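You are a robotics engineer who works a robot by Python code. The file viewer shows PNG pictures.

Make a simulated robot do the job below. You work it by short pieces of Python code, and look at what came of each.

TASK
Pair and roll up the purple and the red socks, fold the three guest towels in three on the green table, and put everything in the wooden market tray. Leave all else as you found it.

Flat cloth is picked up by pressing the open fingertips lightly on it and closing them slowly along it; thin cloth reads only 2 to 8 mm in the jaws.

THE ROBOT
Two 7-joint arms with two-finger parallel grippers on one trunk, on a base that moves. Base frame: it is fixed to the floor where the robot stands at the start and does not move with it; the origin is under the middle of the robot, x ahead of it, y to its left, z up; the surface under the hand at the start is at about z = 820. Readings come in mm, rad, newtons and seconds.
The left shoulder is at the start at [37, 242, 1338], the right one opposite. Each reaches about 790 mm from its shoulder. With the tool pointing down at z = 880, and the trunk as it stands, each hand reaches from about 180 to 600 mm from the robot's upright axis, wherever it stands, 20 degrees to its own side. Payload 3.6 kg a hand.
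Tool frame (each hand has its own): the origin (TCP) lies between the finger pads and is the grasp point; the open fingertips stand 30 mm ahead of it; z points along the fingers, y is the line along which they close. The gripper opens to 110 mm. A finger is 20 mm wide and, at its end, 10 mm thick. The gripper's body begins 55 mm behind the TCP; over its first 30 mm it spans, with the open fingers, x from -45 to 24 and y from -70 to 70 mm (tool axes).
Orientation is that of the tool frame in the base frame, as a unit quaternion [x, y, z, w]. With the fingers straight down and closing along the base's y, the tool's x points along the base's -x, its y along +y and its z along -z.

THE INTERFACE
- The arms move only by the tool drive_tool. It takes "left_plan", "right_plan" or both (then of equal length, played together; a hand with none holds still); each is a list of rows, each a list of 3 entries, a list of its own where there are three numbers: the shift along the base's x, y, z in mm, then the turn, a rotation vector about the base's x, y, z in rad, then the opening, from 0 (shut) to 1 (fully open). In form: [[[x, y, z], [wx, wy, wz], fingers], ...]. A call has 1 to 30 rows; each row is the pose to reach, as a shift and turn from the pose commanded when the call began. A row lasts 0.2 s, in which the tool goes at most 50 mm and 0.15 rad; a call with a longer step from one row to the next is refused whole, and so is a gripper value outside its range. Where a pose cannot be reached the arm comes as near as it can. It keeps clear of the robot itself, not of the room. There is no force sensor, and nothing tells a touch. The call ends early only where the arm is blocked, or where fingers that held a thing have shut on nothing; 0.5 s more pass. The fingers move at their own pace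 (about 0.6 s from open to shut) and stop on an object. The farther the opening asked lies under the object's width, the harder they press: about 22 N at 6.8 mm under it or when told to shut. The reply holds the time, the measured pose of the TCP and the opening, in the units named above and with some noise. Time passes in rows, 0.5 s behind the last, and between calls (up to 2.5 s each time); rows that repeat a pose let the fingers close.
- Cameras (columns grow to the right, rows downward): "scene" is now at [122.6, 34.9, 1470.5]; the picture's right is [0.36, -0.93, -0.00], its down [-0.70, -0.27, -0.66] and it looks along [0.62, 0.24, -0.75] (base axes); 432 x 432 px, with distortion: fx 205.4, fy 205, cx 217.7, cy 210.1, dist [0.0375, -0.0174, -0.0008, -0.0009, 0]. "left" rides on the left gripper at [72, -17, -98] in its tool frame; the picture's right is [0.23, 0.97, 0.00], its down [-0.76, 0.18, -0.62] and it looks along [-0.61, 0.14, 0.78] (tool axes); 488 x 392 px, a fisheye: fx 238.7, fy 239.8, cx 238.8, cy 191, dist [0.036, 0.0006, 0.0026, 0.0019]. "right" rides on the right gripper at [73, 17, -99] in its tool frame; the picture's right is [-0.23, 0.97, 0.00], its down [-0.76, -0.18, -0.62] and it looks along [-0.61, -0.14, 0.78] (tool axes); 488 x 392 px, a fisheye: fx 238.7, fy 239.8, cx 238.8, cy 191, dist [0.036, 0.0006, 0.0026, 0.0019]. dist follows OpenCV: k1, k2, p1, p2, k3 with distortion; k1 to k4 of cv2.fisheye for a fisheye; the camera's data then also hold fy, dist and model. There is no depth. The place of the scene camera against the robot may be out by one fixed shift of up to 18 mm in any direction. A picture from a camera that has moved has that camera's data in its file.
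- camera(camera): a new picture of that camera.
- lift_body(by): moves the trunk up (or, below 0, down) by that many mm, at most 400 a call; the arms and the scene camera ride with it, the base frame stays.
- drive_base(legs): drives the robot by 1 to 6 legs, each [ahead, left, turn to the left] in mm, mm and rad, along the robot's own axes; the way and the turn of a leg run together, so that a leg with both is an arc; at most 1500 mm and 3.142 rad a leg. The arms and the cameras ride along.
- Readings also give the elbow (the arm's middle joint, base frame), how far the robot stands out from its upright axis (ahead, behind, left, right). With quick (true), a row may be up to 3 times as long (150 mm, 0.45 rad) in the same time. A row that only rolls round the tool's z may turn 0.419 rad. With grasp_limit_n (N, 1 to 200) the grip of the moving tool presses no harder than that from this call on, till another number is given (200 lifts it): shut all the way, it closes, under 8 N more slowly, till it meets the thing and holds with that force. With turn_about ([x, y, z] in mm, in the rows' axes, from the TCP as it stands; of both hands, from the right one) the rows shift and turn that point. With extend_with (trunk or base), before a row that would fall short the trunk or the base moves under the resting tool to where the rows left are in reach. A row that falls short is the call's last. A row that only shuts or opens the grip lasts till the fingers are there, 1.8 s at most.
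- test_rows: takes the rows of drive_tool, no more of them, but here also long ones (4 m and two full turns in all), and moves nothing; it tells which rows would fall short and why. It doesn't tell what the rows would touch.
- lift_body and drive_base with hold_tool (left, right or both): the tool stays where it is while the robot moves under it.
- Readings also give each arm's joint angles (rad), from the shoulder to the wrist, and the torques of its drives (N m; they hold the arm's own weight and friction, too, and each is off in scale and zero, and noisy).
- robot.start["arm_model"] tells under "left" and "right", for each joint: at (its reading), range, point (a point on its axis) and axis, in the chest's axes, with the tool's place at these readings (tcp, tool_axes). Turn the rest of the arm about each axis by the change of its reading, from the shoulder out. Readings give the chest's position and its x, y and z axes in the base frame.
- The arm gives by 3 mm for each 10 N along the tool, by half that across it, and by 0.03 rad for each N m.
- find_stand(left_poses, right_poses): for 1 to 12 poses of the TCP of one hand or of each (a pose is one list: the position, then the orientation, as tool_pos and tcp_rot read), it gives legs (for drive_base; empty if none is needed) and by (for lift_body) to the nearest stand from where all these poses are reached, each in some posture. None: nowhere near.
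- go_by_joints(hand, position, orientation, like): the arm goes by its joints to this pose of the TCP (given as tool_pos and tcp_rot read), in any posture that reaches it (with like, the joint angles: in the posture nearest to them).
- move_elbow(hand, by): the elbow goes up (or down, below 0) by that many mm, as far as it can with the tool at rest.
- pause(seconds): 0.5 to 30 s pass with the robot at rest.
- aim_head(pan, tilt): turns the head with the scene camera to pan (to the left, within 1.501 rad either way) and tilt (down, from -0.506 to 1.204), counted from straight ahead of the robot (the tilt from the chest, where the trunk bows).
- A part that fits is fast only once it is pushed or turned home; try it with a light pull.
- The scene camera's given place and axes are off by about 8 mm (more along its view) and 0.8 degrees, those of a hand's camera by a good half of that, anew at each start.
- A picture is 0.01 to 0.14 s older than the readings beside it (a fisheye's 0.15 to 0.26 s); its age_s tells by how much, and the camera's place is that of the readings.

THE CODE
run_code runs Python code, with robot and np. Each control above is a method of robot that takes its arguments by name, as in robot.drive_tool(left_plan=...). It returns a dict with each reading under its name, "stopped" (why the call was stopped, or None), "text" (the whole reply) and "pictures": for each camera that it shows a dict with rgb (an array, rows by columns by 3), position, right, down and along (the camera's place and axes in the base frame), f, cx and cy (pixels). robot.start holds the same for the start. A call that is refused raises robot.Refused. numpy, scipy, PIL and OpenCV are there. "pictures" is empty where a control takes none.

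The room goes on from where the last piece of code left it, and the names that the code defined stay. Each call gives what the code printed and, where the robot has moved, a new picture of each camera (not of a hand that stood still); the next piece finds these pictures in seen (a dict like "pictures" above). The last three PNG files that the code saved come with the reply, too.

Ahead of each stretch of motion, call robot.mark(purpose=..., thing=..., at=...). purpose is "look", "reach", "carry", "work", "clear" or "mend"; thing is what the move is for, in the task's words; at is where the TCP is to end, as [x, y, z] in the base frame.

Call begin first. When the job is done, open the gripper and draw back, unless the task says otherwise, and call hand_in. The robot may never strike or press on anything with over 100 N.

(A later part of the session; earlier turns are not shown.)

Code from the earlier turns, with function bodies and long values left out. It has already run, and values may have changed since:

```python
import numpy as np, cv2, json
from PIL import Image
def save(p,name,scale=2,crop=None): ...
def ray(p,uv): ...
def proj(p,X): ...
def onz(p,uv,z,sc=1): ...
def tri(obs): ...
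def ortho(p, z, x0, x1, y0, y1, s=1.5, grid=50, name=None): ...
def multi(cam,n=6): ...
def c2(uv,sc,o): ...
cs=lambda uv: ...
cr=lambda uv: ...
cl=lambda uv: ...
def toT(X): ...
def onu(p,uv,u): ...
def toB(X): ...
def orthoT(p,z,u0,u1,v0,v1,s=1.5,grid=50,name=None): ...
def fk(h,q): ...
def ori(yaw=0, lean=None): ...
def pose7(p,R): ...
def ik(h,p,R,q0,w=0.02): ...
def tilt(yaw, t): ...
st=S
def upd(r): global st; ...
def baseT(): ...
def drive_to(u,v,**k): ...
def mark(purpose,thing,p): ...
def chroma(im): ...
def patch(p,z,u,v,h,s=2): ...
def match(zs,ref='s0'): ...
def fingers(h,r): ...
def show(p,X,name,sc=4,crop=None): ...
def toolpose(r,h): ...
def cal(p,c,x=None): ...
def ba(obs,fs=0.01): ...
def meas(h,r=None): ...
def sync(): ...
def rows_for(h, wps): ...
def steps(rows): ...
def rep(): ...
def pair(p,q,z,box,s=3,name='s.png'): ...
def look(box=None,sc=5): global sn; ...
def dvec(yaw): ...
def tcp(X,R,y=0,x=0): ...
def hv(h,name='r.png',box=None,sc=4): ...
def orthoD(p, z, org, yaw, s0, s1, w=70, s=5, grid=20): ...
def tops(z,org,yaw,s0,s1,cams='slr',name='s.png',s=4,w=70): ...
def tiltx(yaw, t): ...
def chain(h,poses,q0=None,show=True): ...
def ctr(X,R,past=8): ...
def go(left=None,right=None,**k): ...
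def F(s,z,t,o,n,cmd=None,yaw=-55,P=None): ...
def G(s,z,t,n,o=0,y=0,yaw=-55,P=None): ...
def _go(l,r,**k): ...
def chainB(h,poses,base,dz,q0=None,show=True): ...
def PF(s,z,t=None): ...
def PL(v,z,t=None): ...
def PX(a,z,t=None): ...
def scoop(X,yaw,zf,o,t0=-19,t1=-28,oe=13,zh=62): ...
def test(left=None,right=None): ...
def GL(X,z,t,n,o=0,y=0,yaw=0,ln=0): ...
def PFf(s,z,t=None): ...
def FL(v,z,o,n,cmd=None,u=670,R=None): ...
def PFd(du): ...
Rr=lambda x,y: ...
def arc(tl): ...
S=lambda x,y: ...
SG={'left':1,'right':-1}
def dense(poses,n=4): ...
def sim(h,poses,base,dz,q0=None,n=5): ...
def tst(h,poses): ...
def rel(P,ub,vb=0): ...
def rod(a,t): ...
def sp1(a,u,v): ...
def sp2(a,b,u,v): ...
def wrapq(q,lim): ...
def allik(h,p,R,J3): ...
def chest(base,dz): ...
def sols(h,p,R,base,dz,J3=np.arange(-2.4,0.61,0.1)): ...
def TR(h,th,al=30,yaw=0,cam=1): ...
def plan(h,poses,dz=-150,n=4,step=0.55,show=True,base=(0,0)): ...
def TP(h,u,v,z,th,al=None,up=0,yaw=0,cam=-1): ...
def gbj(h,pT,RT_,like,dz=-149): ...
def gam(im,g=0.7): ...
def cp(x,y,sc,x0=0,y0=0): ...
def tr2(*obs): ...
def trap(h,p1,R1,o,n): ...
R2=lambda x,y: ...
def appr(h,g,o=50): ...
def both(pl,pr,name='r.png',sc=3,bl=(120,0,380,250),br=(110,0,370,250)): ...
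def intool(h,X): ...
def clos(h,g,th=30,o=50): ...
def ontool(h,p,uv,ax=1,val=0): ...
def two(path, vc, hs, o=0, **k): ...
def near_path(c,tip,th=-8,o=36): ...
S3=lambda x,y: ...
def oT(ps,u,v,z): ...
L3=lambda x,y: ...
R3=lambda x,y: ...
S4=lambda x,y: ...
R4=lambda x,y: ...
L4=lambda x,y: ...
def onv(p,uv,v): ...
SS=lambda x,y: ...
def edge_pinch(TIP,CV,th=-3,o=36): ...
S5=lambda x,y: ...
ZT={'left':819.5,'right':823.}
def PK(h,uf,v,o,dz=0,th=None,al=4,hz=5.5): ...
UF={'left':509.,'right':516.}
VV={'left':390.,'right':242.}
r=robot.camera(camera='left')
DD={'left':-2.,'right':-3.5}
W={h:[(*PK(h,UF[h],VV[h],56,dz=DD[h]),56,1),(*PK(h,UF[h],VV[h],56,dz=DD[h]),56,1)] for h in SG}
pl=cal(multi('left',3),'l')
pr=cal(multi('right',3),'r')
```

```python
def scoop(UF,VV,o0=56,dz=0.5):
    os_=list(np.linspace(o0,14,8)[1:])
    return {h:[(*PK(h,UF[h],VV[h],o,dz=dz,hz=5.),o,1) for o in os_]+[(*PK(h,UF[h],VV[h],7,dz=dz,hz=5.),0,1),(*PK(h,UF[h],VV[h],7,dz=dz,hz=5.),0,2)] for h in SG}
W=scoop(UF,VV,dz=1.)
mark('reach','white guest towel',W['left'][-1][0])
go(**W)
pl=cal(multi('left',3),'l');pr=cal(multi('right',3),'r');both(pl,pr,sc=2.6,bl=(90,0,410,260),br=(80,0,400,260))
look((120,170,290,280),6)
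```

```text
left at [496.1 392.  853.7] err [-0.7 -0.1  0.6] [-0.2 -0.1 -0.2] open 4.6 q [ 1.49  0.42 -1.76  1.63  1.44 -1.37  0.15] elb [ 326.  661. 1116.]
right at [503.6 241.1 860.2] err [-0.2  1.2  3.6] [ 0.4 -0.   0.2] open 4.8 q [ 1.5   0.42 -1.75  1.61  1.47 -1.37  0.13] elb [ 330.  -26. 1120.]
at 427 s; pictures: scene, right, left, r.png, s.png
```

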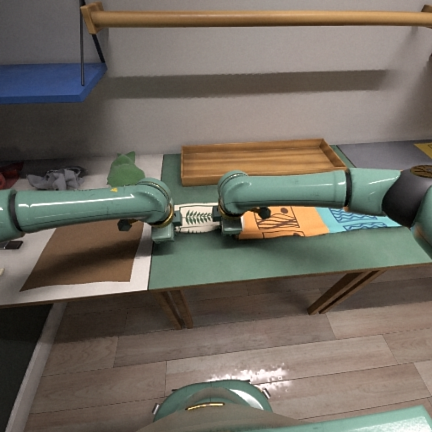

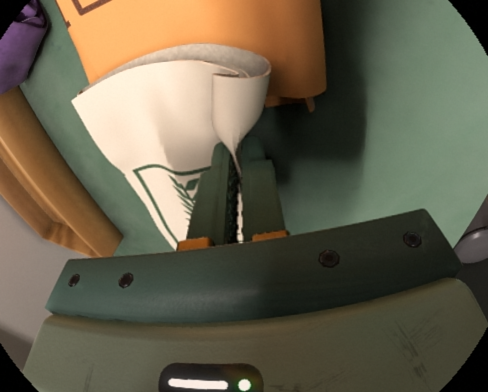

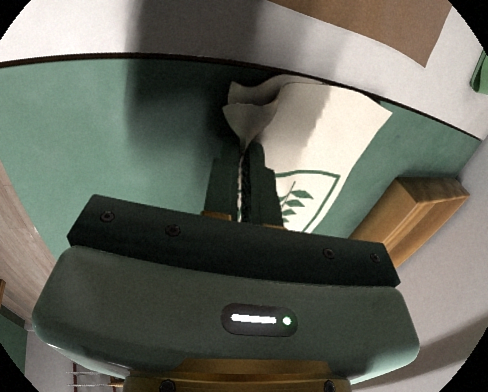

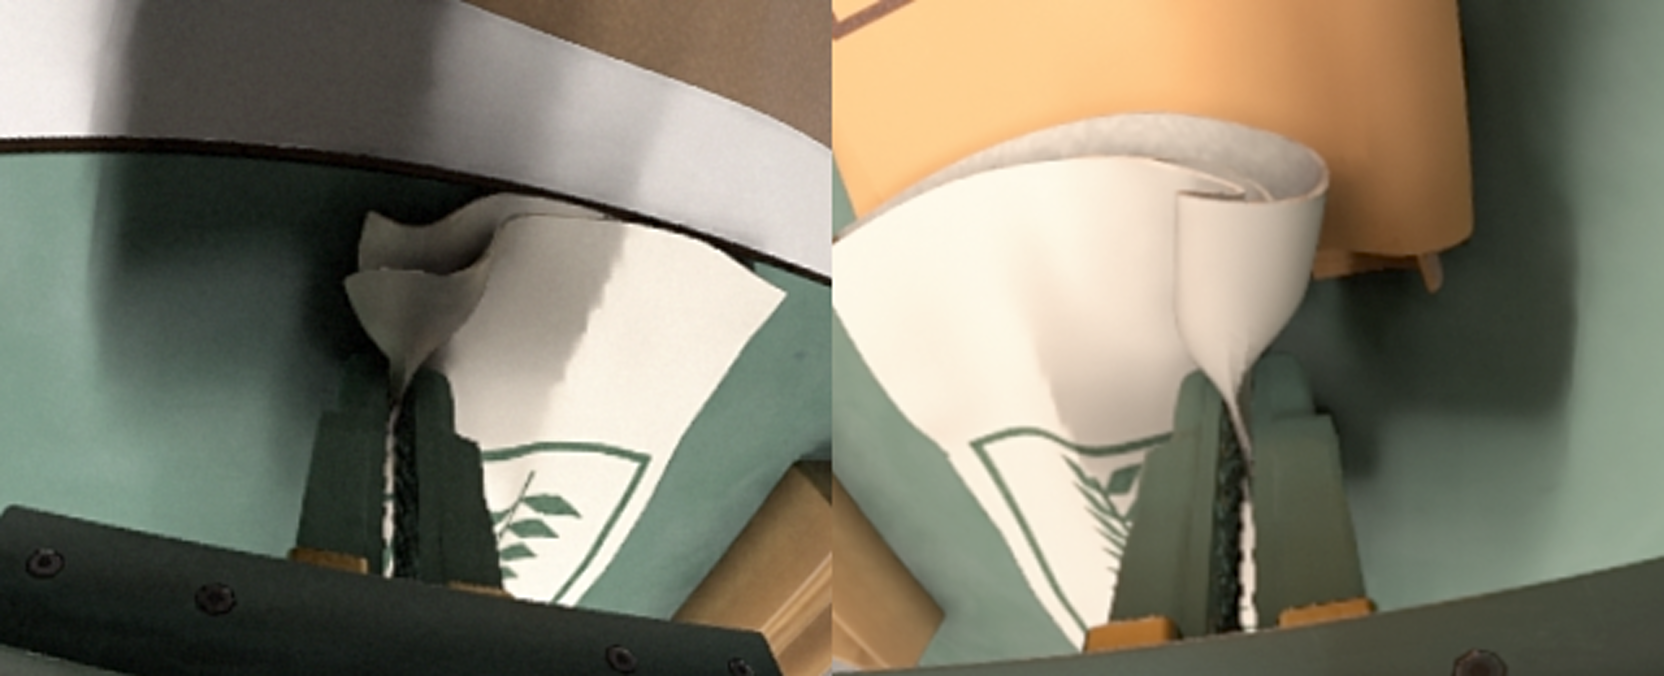

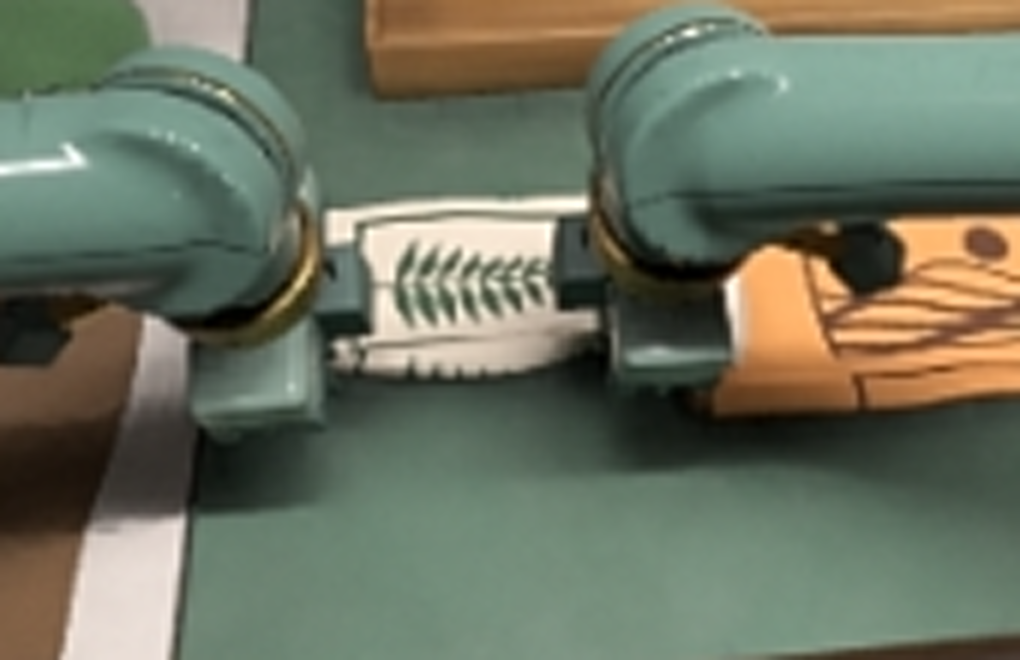

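```python
DZ={'left':-1.5,'right':1.5};DU={'left':-3.,'right':3.}
W=two([(516,850,-71,2,{'du':DU,'al':4}),(535,885,-66,2,{'du':DU,'al':5}),(560,915,-62,3,{'du':DU,'al':6})],316,74)
mark('carry','white guest towel',W['left'][-1][0])
go(**W)
pl=cal(multi('left',3),'l');pr=cal(multi('right',3),'r');both(pl,pr,sc=2.6,bl=(90,0,410,260),br=(80,0,400,260))
look((120,150,290,280),6)
```

```text
left at [543.  393.2 940.2] err [-0.   0.1  0.4] [-0.2  0.1  0. ] open 4.3 q [ 1.61  0.46 -1.68  1.68  1.4  -1.39  0.15] elb [ 330.  671. 1153.]
right at [549.5 239.6 944.3] err [0.5 0.7 1.5] [-0.   0.  -0.1] open 3.8 q [ 1.63  0.45 -1.7   1.65  1.42 -1.38  0.14] elb [ 333.  -35. 1159.]
at 430 s; pictures: scene, right, left, r.png, s.png
```

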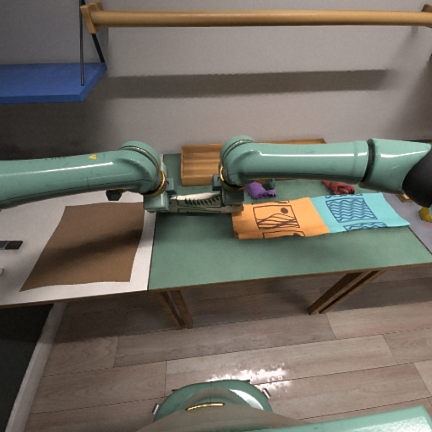

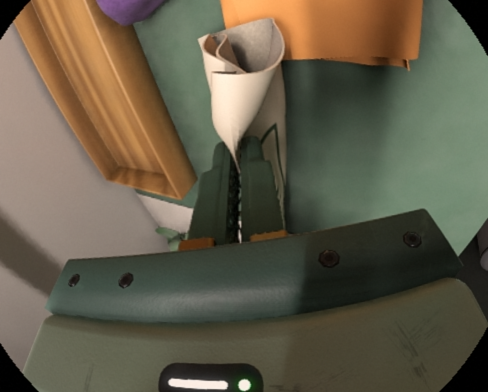

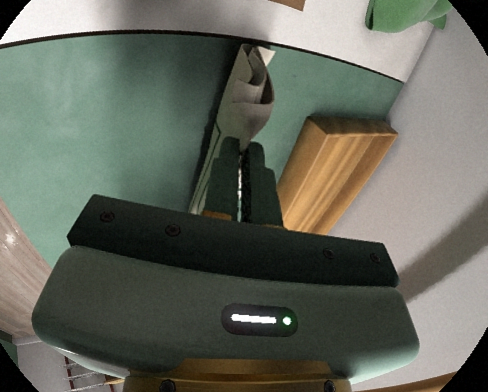

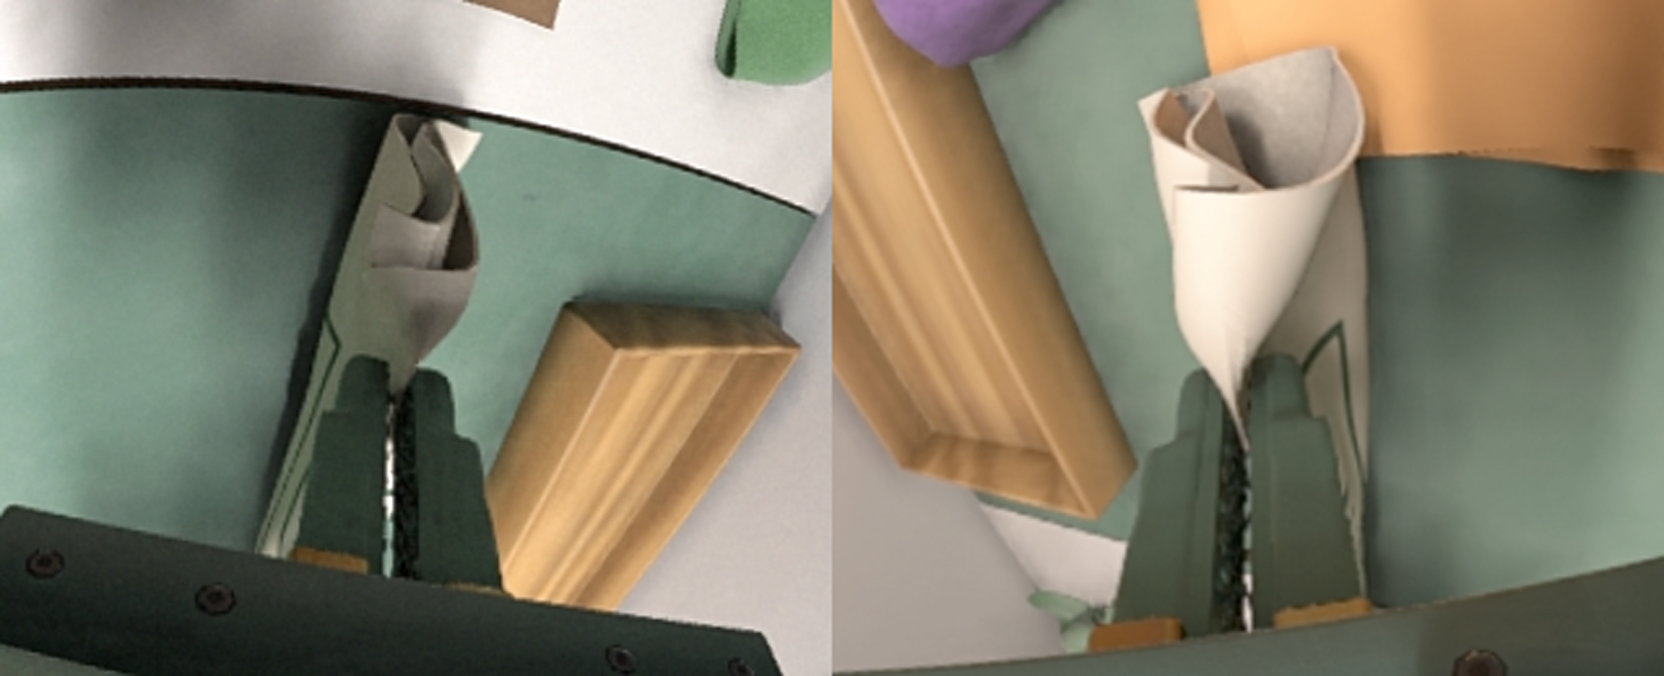

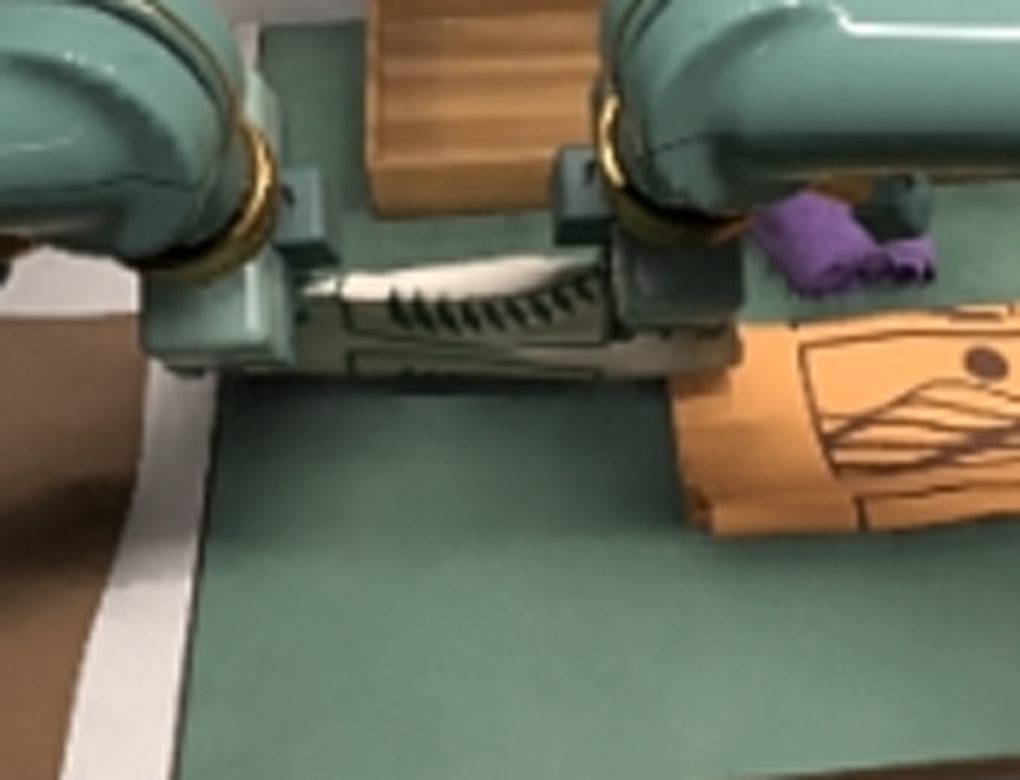

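```python
pl=cal(multi('left',8),'l');pr=cal(multi('right',8),'r');both(pl,pr,sc=6.5,bl=(190,10,310,180),br=(180,10,300,180))
```

```text
at 430 s; pictures: r.png
```

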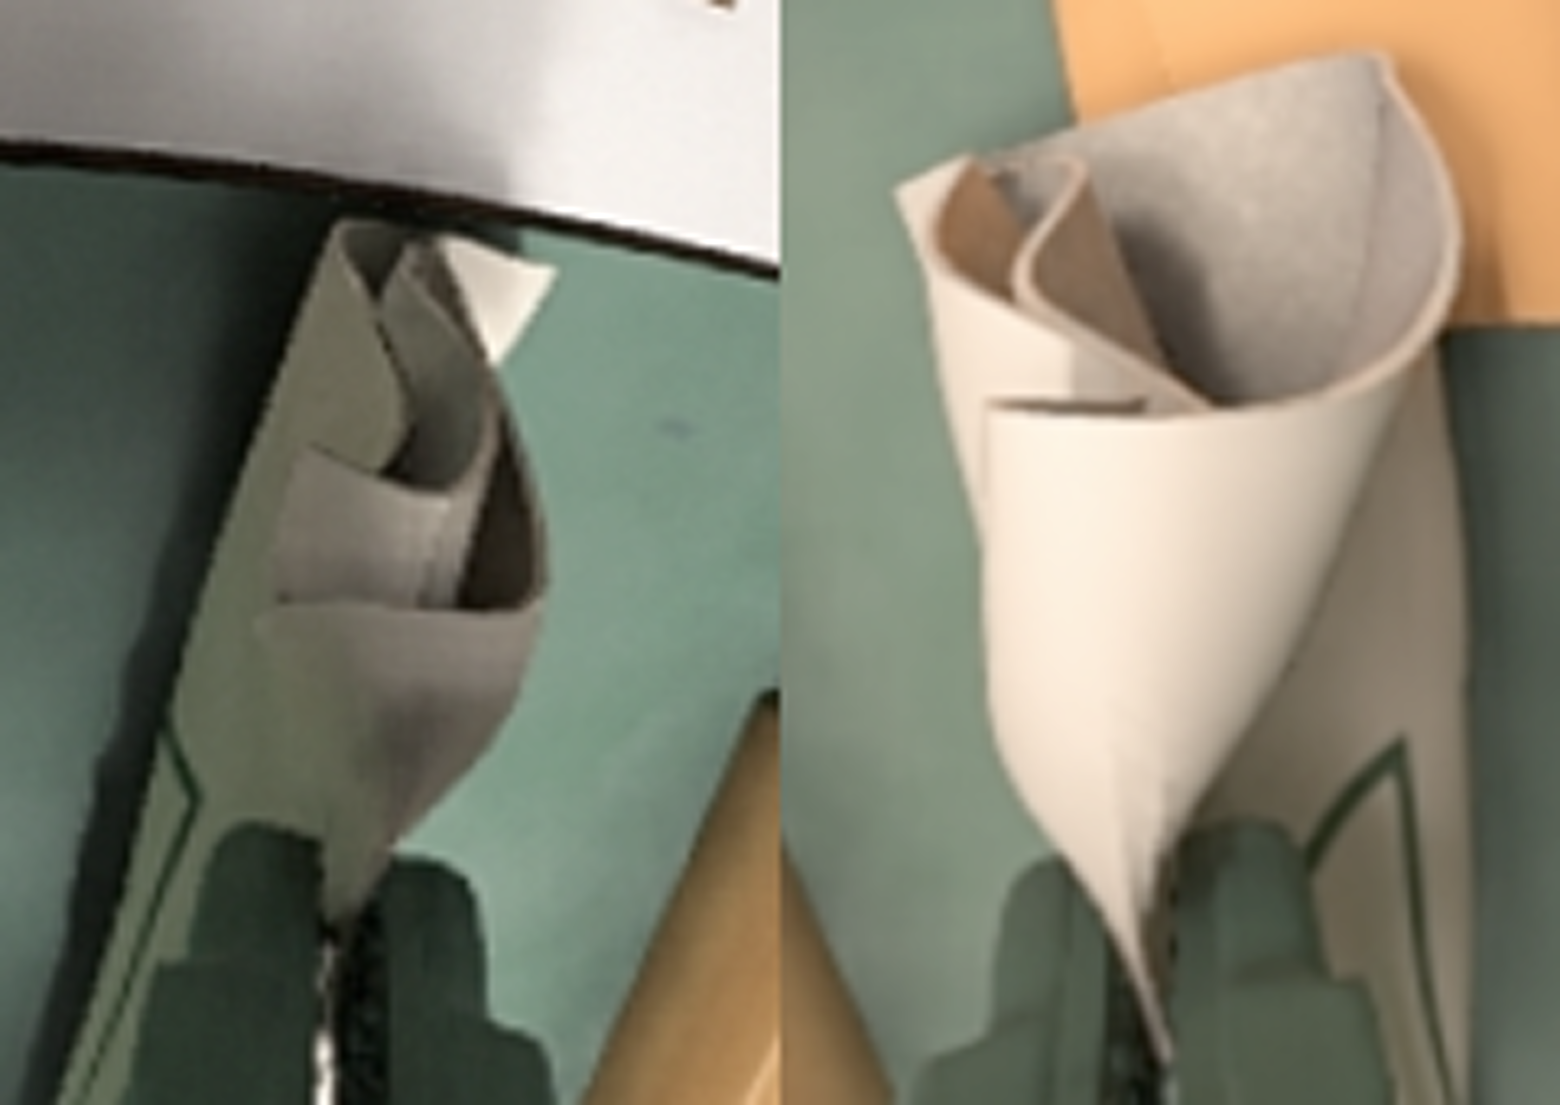

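```python
W=two([(575,960,-58,2,{'du':DU,'al':8}),(585,1005,-54,4,{'du':DU,'al':10})],316,75)
mark('carry','white guest towel',W['left'][-1][0])
go(**W)
pl=cal(multi('left',3),'l');pr=cal(multi('right',3),'r');both(pl,pr,sc=3.2,bl=(120,0,380,230),br=(110,0,370,230))
look((120,120,290,260),6)
```

```text
left at [ 564.4  396.2 1028.1] err [-0.2 -0.   0.7] [ 0.1  0.3 -0.2] open 4.3 q [ 1.73  0.52 -1.61  1.73  1.42 -1.38  0.09] elb [ 325.  688. 1191.]
right at [ 571.   236.5 1031.4] err [0.4 0.7 1. ] [-0.2  0.3 -0.3] open 3.8 q [ 1.74  0.51 -1.61  1.7   1.44 -1.38  0.08] elb [ 326.  -52. 1193.]
at 432 s; pictures: scene, right, left, r.png, s.png
```

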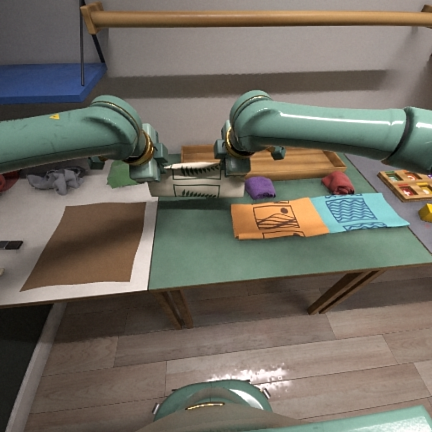

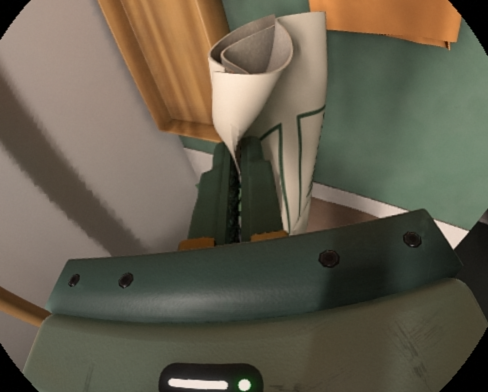

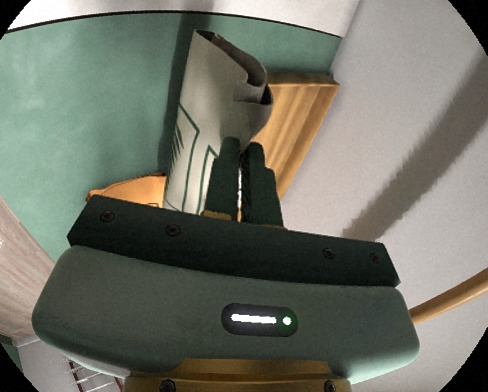

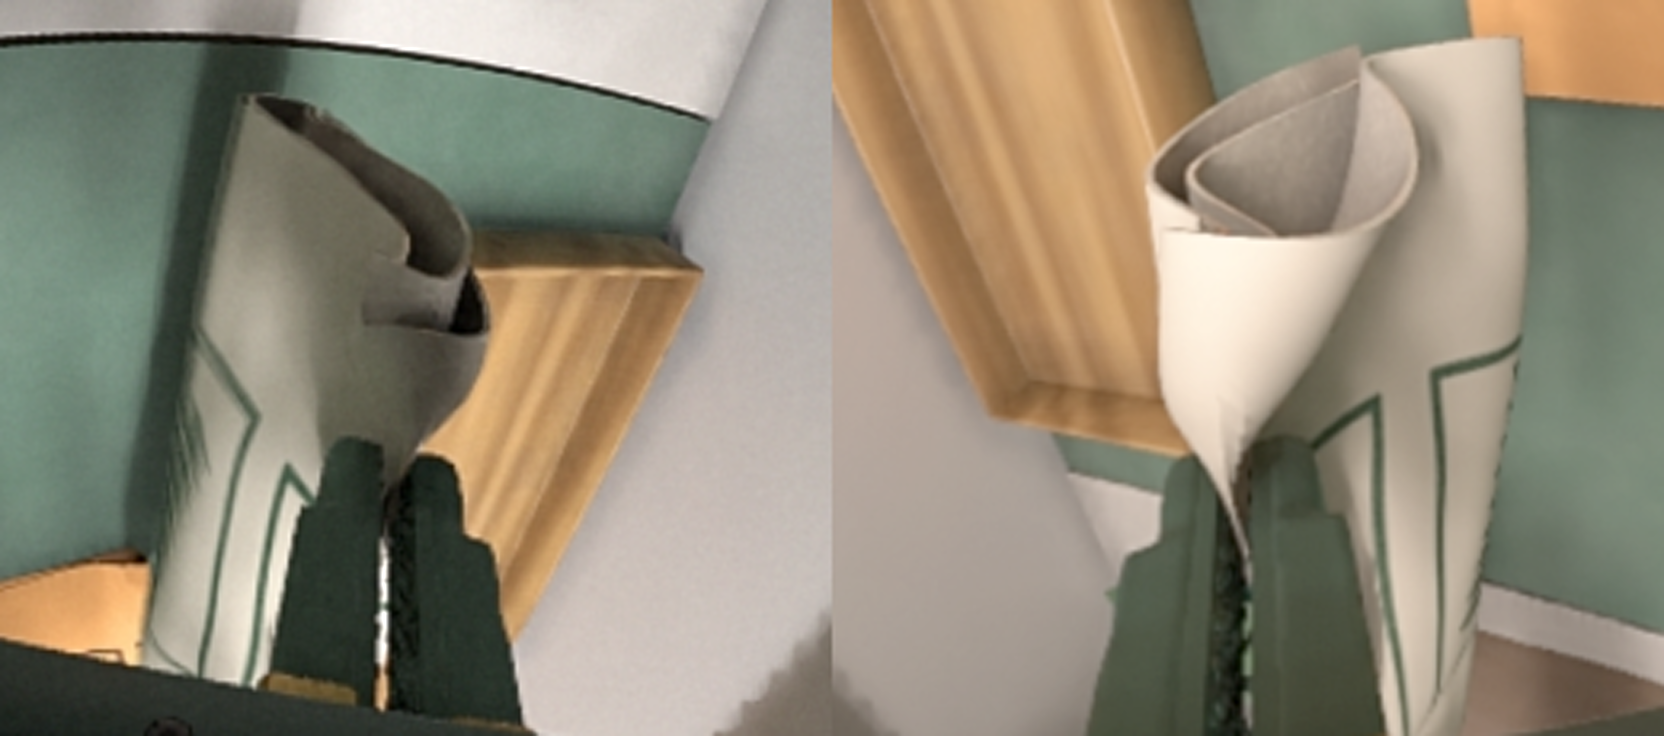

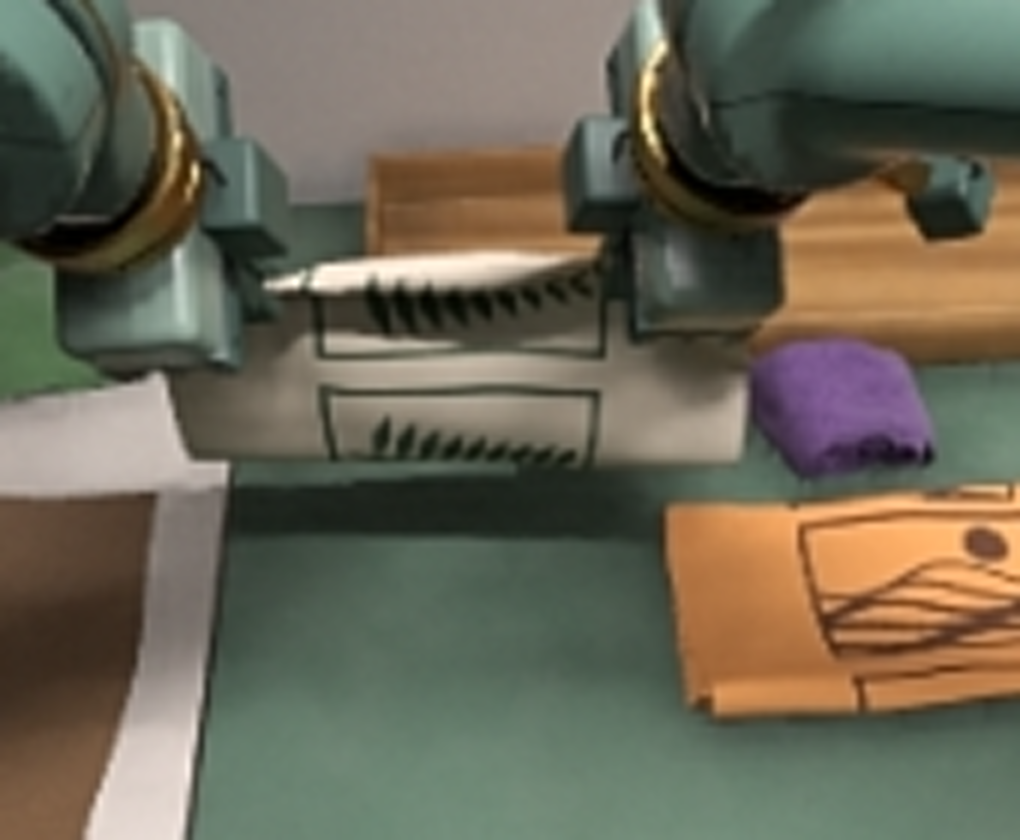

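```python
ps=cal(sn,'s')
print('L bottom',tr2((ps,cp(190,460,6,120,120)),(pl,cp(245,97,3.2,120,0))))
print('R bottom',tr2((ps,cp(742,462,6,120,120)),(pr,cp(1521-832,38,3.2,110,0))))
for z in(880,890,900,910): print(z,toT(onz(pl,cp(245,97,3.2,120,0),z)[0]).round(),toT(onz(pr,cp(1521-832,38,3.2,110,0),z)[0]).round(),toT(onz(pr,cp(1357-832,47,3.2,110,0),z)[0]).round())
pl=cal(multi('left',8),'l');pr=cal(multi('right',8),'r');both(pl,pr,sc=5.5,bl=(160,0,300,180),br=(195,0,335,180))
```

```text
L bottom (array([584., 445., 906.]), [3.3, 3.3])
R bottom (array([565., 180., 902.]), [5.5, 5.5])
880 [600. 436. 880.] [576. 188. 880.] [622. 189. 880.]
890 [595. 438. 890.] [572. 186. 890.] [617. 187. 890.]
900 [590. 441. 900.] [569. 185. 900.] [612. 186. 900.]
910 [585. 444. 910.] [566. 183. 910.] [606. 184. 910.]
at 432 s; pictures: r.png
```

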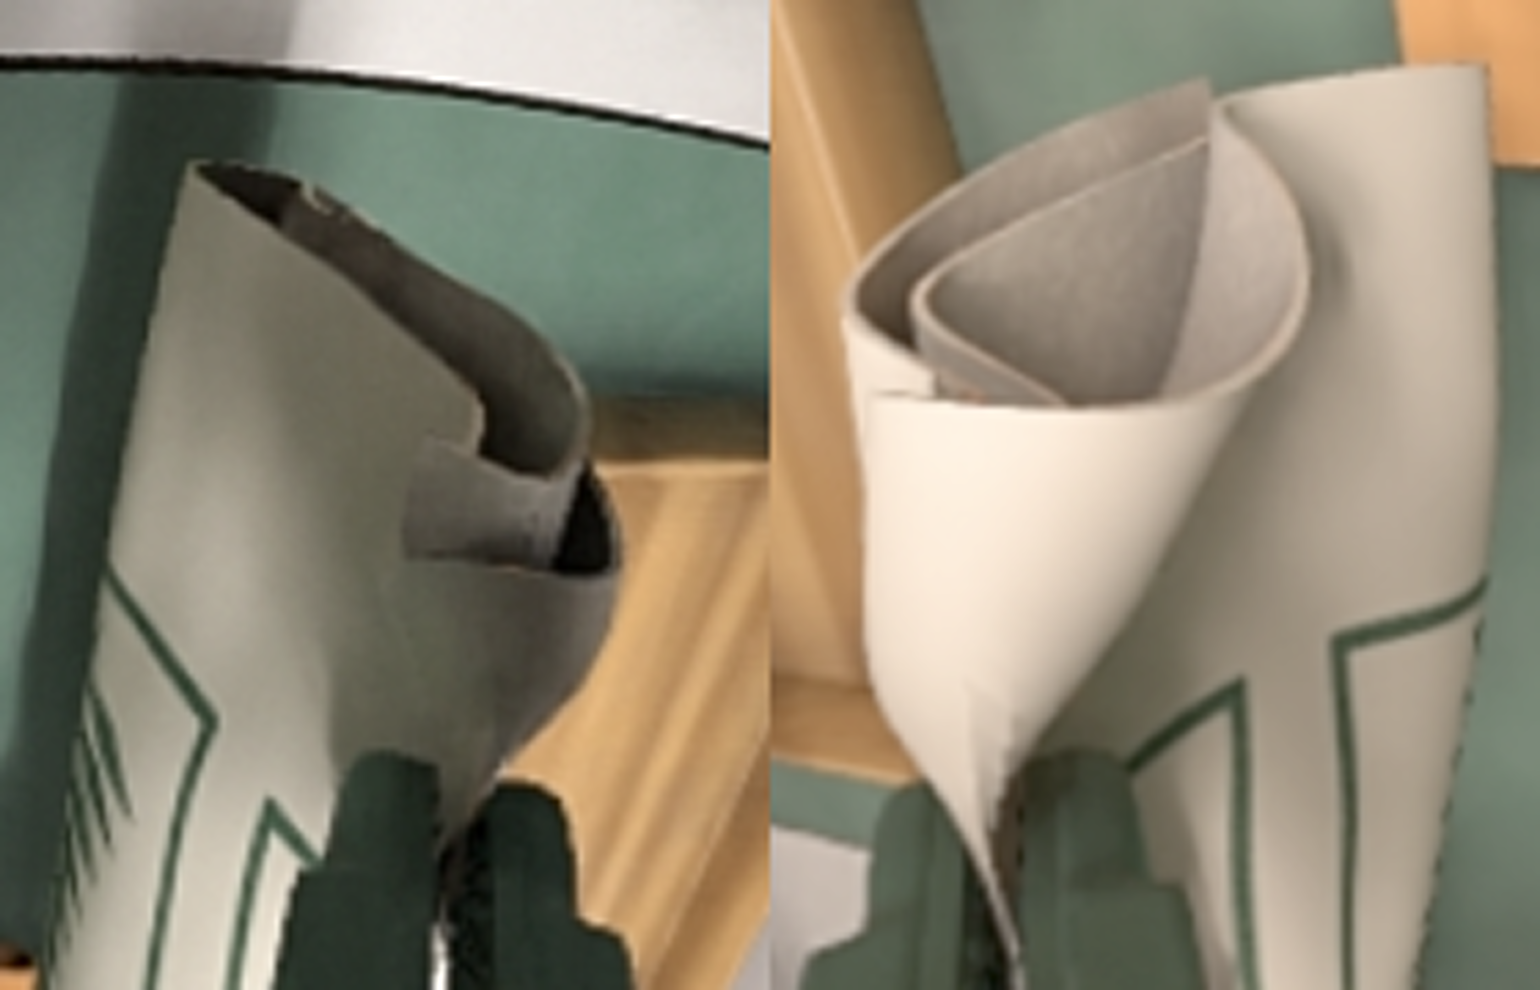

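```python
sn=multi('scene',4);ps=cal(sn,'s')
save(gam(sn['rgb'][260:432,100:420],0.7),'s.png',4)
for nm,xy in dict(l1=(445,820),l2=(472,815),r1=(780,785),r2=(808,780)).items():
    print(nm,toT(onz(ps,cp(*xy,2.5),0)[0]).round())
for z in(100,200,300):
    print(z,[toT(onz(ps,cp(*xy,2.5),z)[0]).round()[:2] for xy in((560,950),(430,975),(655,975),(385,1040),(680,1020))])
print(st['stands out'])
```

```text
l1 [420. 482.   0.]
l2 [424. 421.   0.]
r1 [ 423. -313.    0.]
r2 [ 428. -384.    0.]
100 [array([167., 250.]), array([155., 486.]), array([117.,  83.]), array([ 79., 557.]), array([56., 53.])]
200 [array([165., 254.]), array([154., 471.]), array([119., 100.]), array([ 84., 536.]), array([62., 73.])]
300 [array([163., 258.]), array([153., 456.]), array([121., 118.]), array([ 89., 515.]), array([69., 93.])]
[630.0, 310.0, 430.0, 430.0]
at 432 s; pictures: s.png
```

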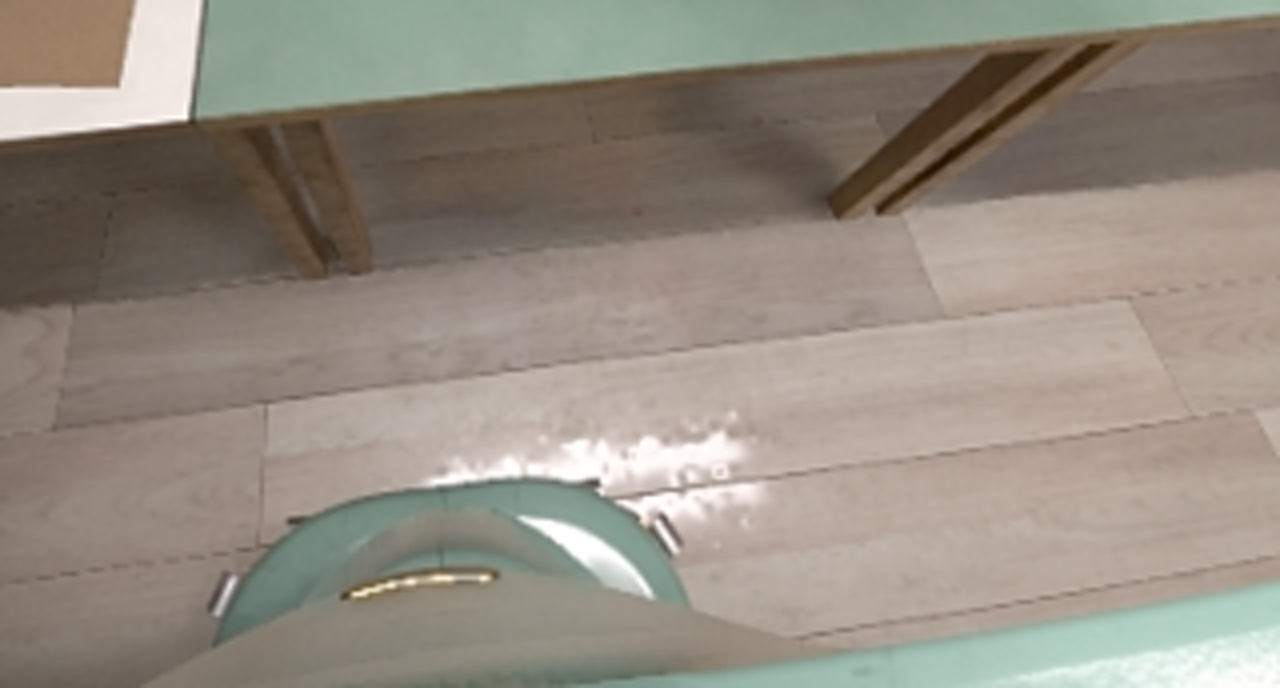

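```python
mark('carry','white guest towel',[691,144,1028])
r=drive_to(95,62);print(r['stopped'],r['text'][:150]);sync();print(baseT());rep()
look((110,90,330,280),5)
pl=cal(multi('left',3),'l');pr=cal(multi('right',3),'r');save(np.hstack([gam(pl['rgb'],0.85),gam(pr['rgb'])])[:260],'r.png',1.7)
```

```text
None t: 435.4
left_tool_pos: [641.3, 296.5, 1027.6]
left_tcp_rot: [0.613, 0.724, 0.187, 0.255]
left_opening: 4.3
left_joint angles: [1.73, 0.517, -1.613, 1
(array([95.3, 67.2]), 0.0019)
left at [ 691.3  145.8 1027.6] err [0. 0. 0.] [0. 0. 0.] open 4.3 q [ 1.73  0.52 -1.61  1.73  1.42 -1.38  0.09] elb [ 452.  437. 1191.]
right at [ 697.3  -13.3 1031.2] err [0. 0. 0.] [0. 0. 0.] open 3.8 q [ 1.74  0.51 -1.61  1.7   1.43 -1.38  0.08] elb [ 453. -302. 1192.]
at 437 s; pictures: scene, right, left, s.png, r.png
```

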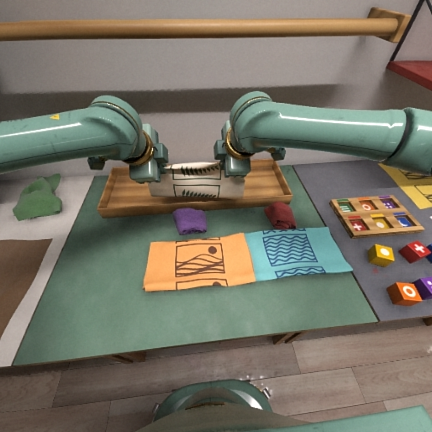

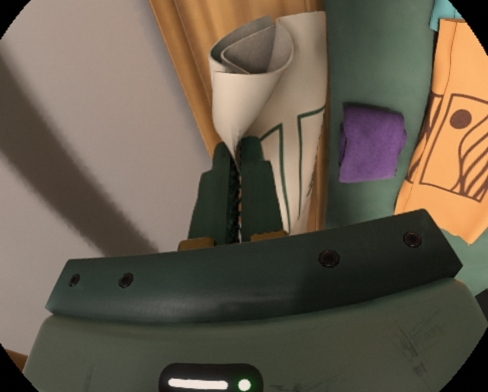

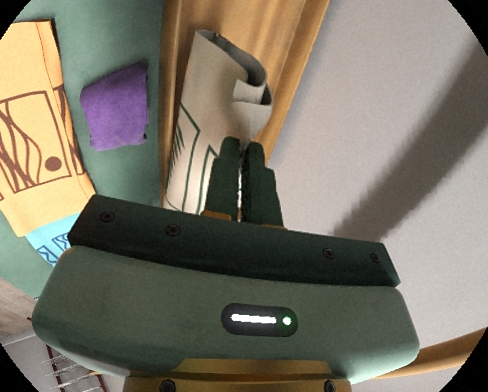

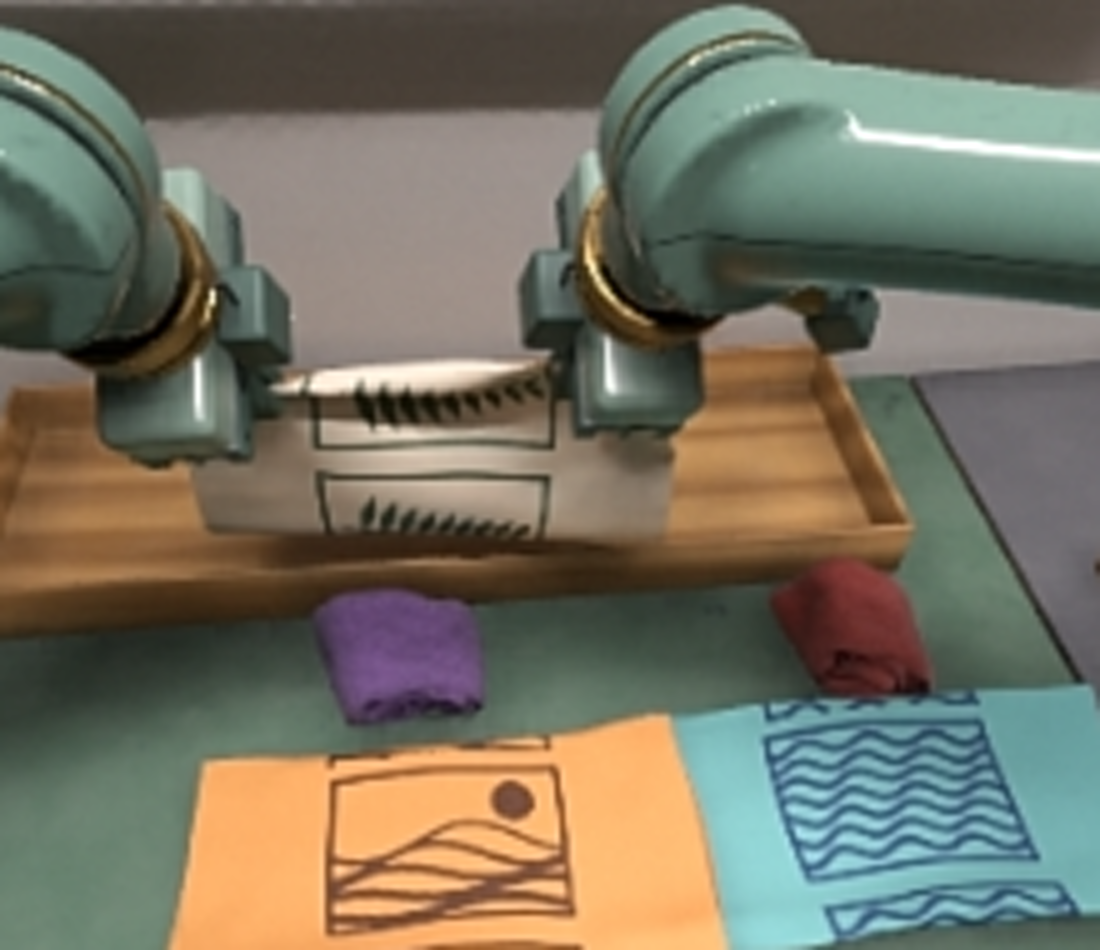

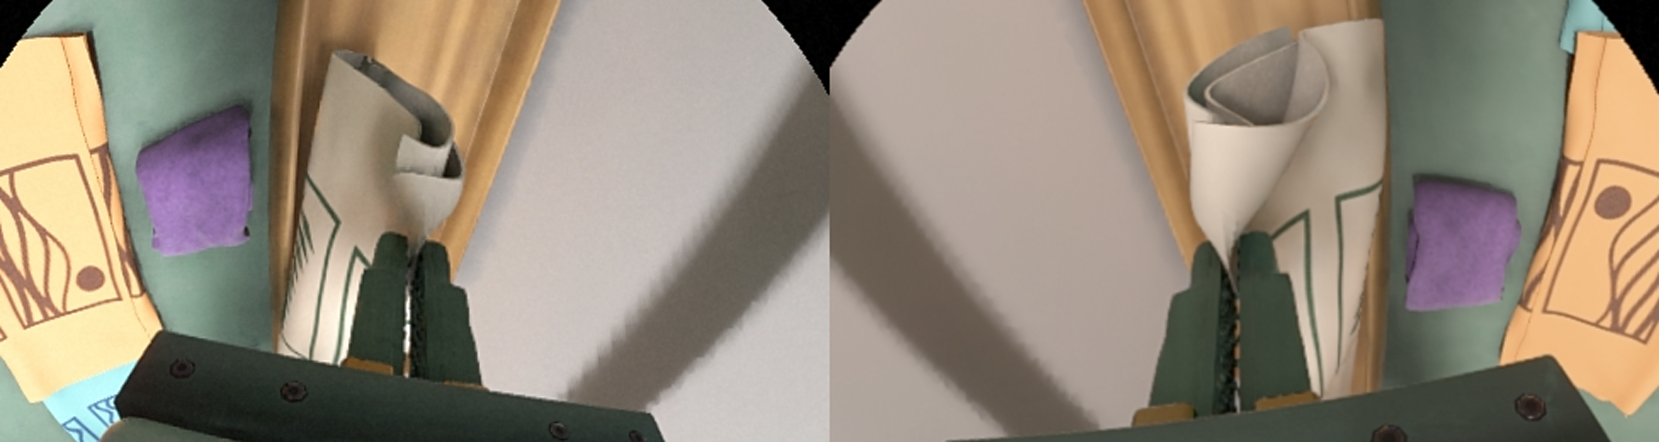

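```python
ps=cal(sn,'s')
orthoT(ps,860,660,960,-300,420,1.8,50,'o.png')
orthoT(pl,860,660,960,-60,240,2.2,20,'a.png');orthoT(pr,860,660,960,-120,180,2.2,20,'b.png')
A=np.array(Image.open('a.png'))[...,:3];B=np.array(Image.open('b.png'))[...,:3]
save(np.hstack([A,gam(B)]),'r.png',1.1)
orthoT(ps,826,400,720,-380,260,2.0,20,'s.png')
```

```text
at 437 s; pictures: b.png, r.png, s.png
```

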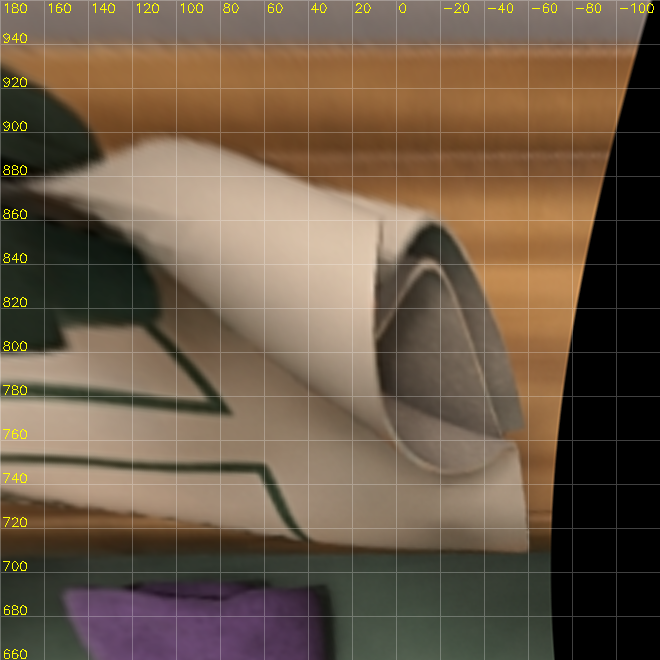

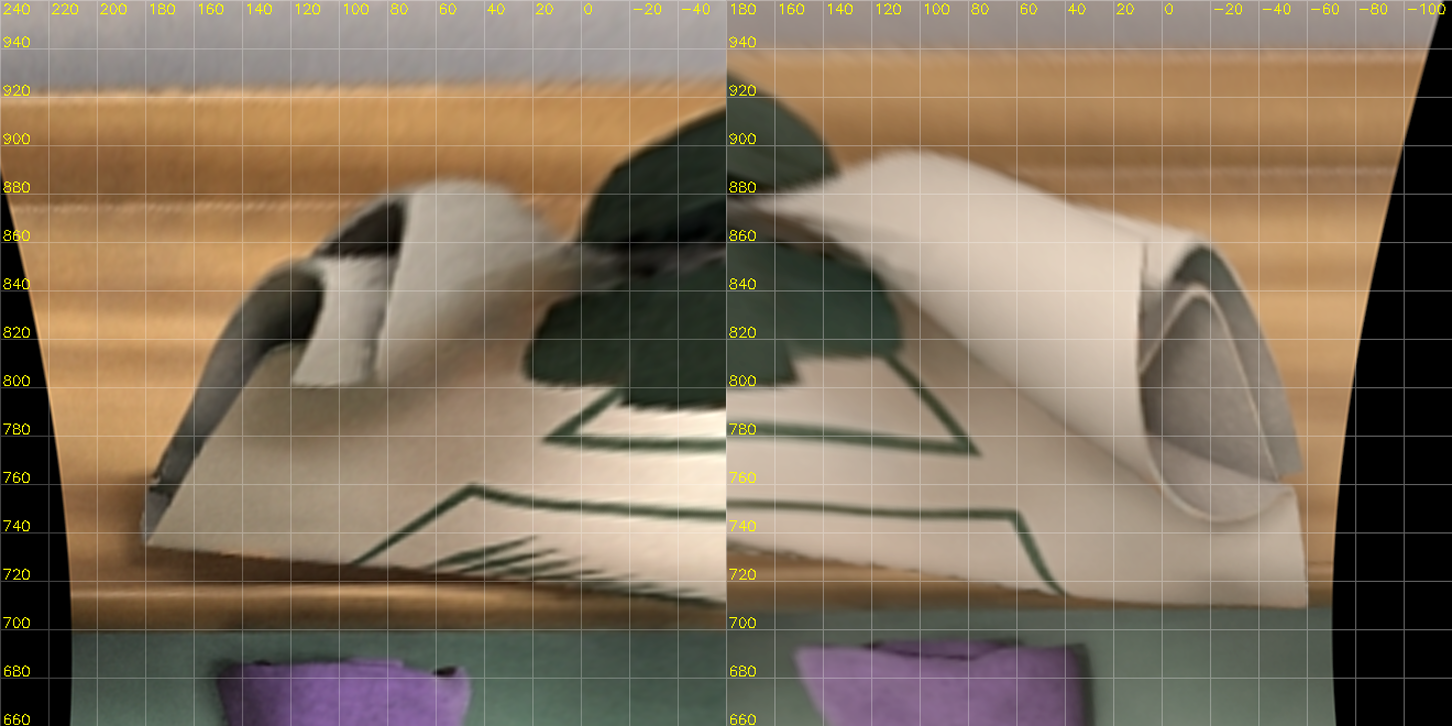

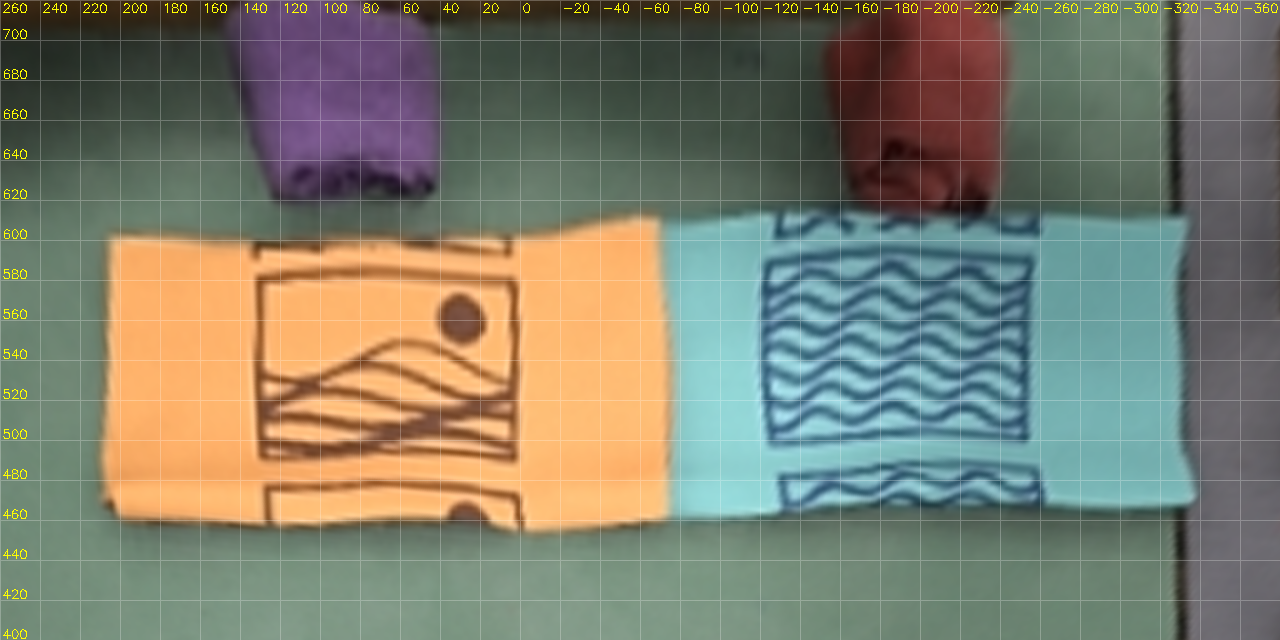

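```python
e={'du':DU,'al':10}
W=two([(730,1003,-53,1,e),(830,985,-47,4,e),(874,962,-44,3,e),(884,941,-44,3,e),(868,927,-46,2,e),(843,908,-50,3,e)],62,75)
test(**W)
mark('carry','white guest towel',W['left'][-1][0])
go(**W)
pl=cal(multi('left',3),'l');pr=cal(multi('right',3),'r');both(pl,pr,sc=2.8,bl=(100,0,390,240),br=(90,0,380,240))
look((120,120,290,240),6)
```

```text
every row is in reach
left at [820.8 140.9 928.5] err [-0.2 -1.3 -0.6] [ 0.1 -0.2 -0.2] open 4.2 q [ 1.51  0.21 -1.59  0.94  1.25 -0.92 -0.44] elb [ 472.  344. 1124.]
right at [826.9 -18.3 931.2] err [-0.1 -0.1 -0.9] [ 0.2 -0.4 -0.1] open 3.8 q [ 1.51  0.22 -1.58  0.92  1.27 -0.91 -0.48] elb [ 472. -215. 1124.]
at 447 s; pictures: scene, right, left, r.png, s.png
```

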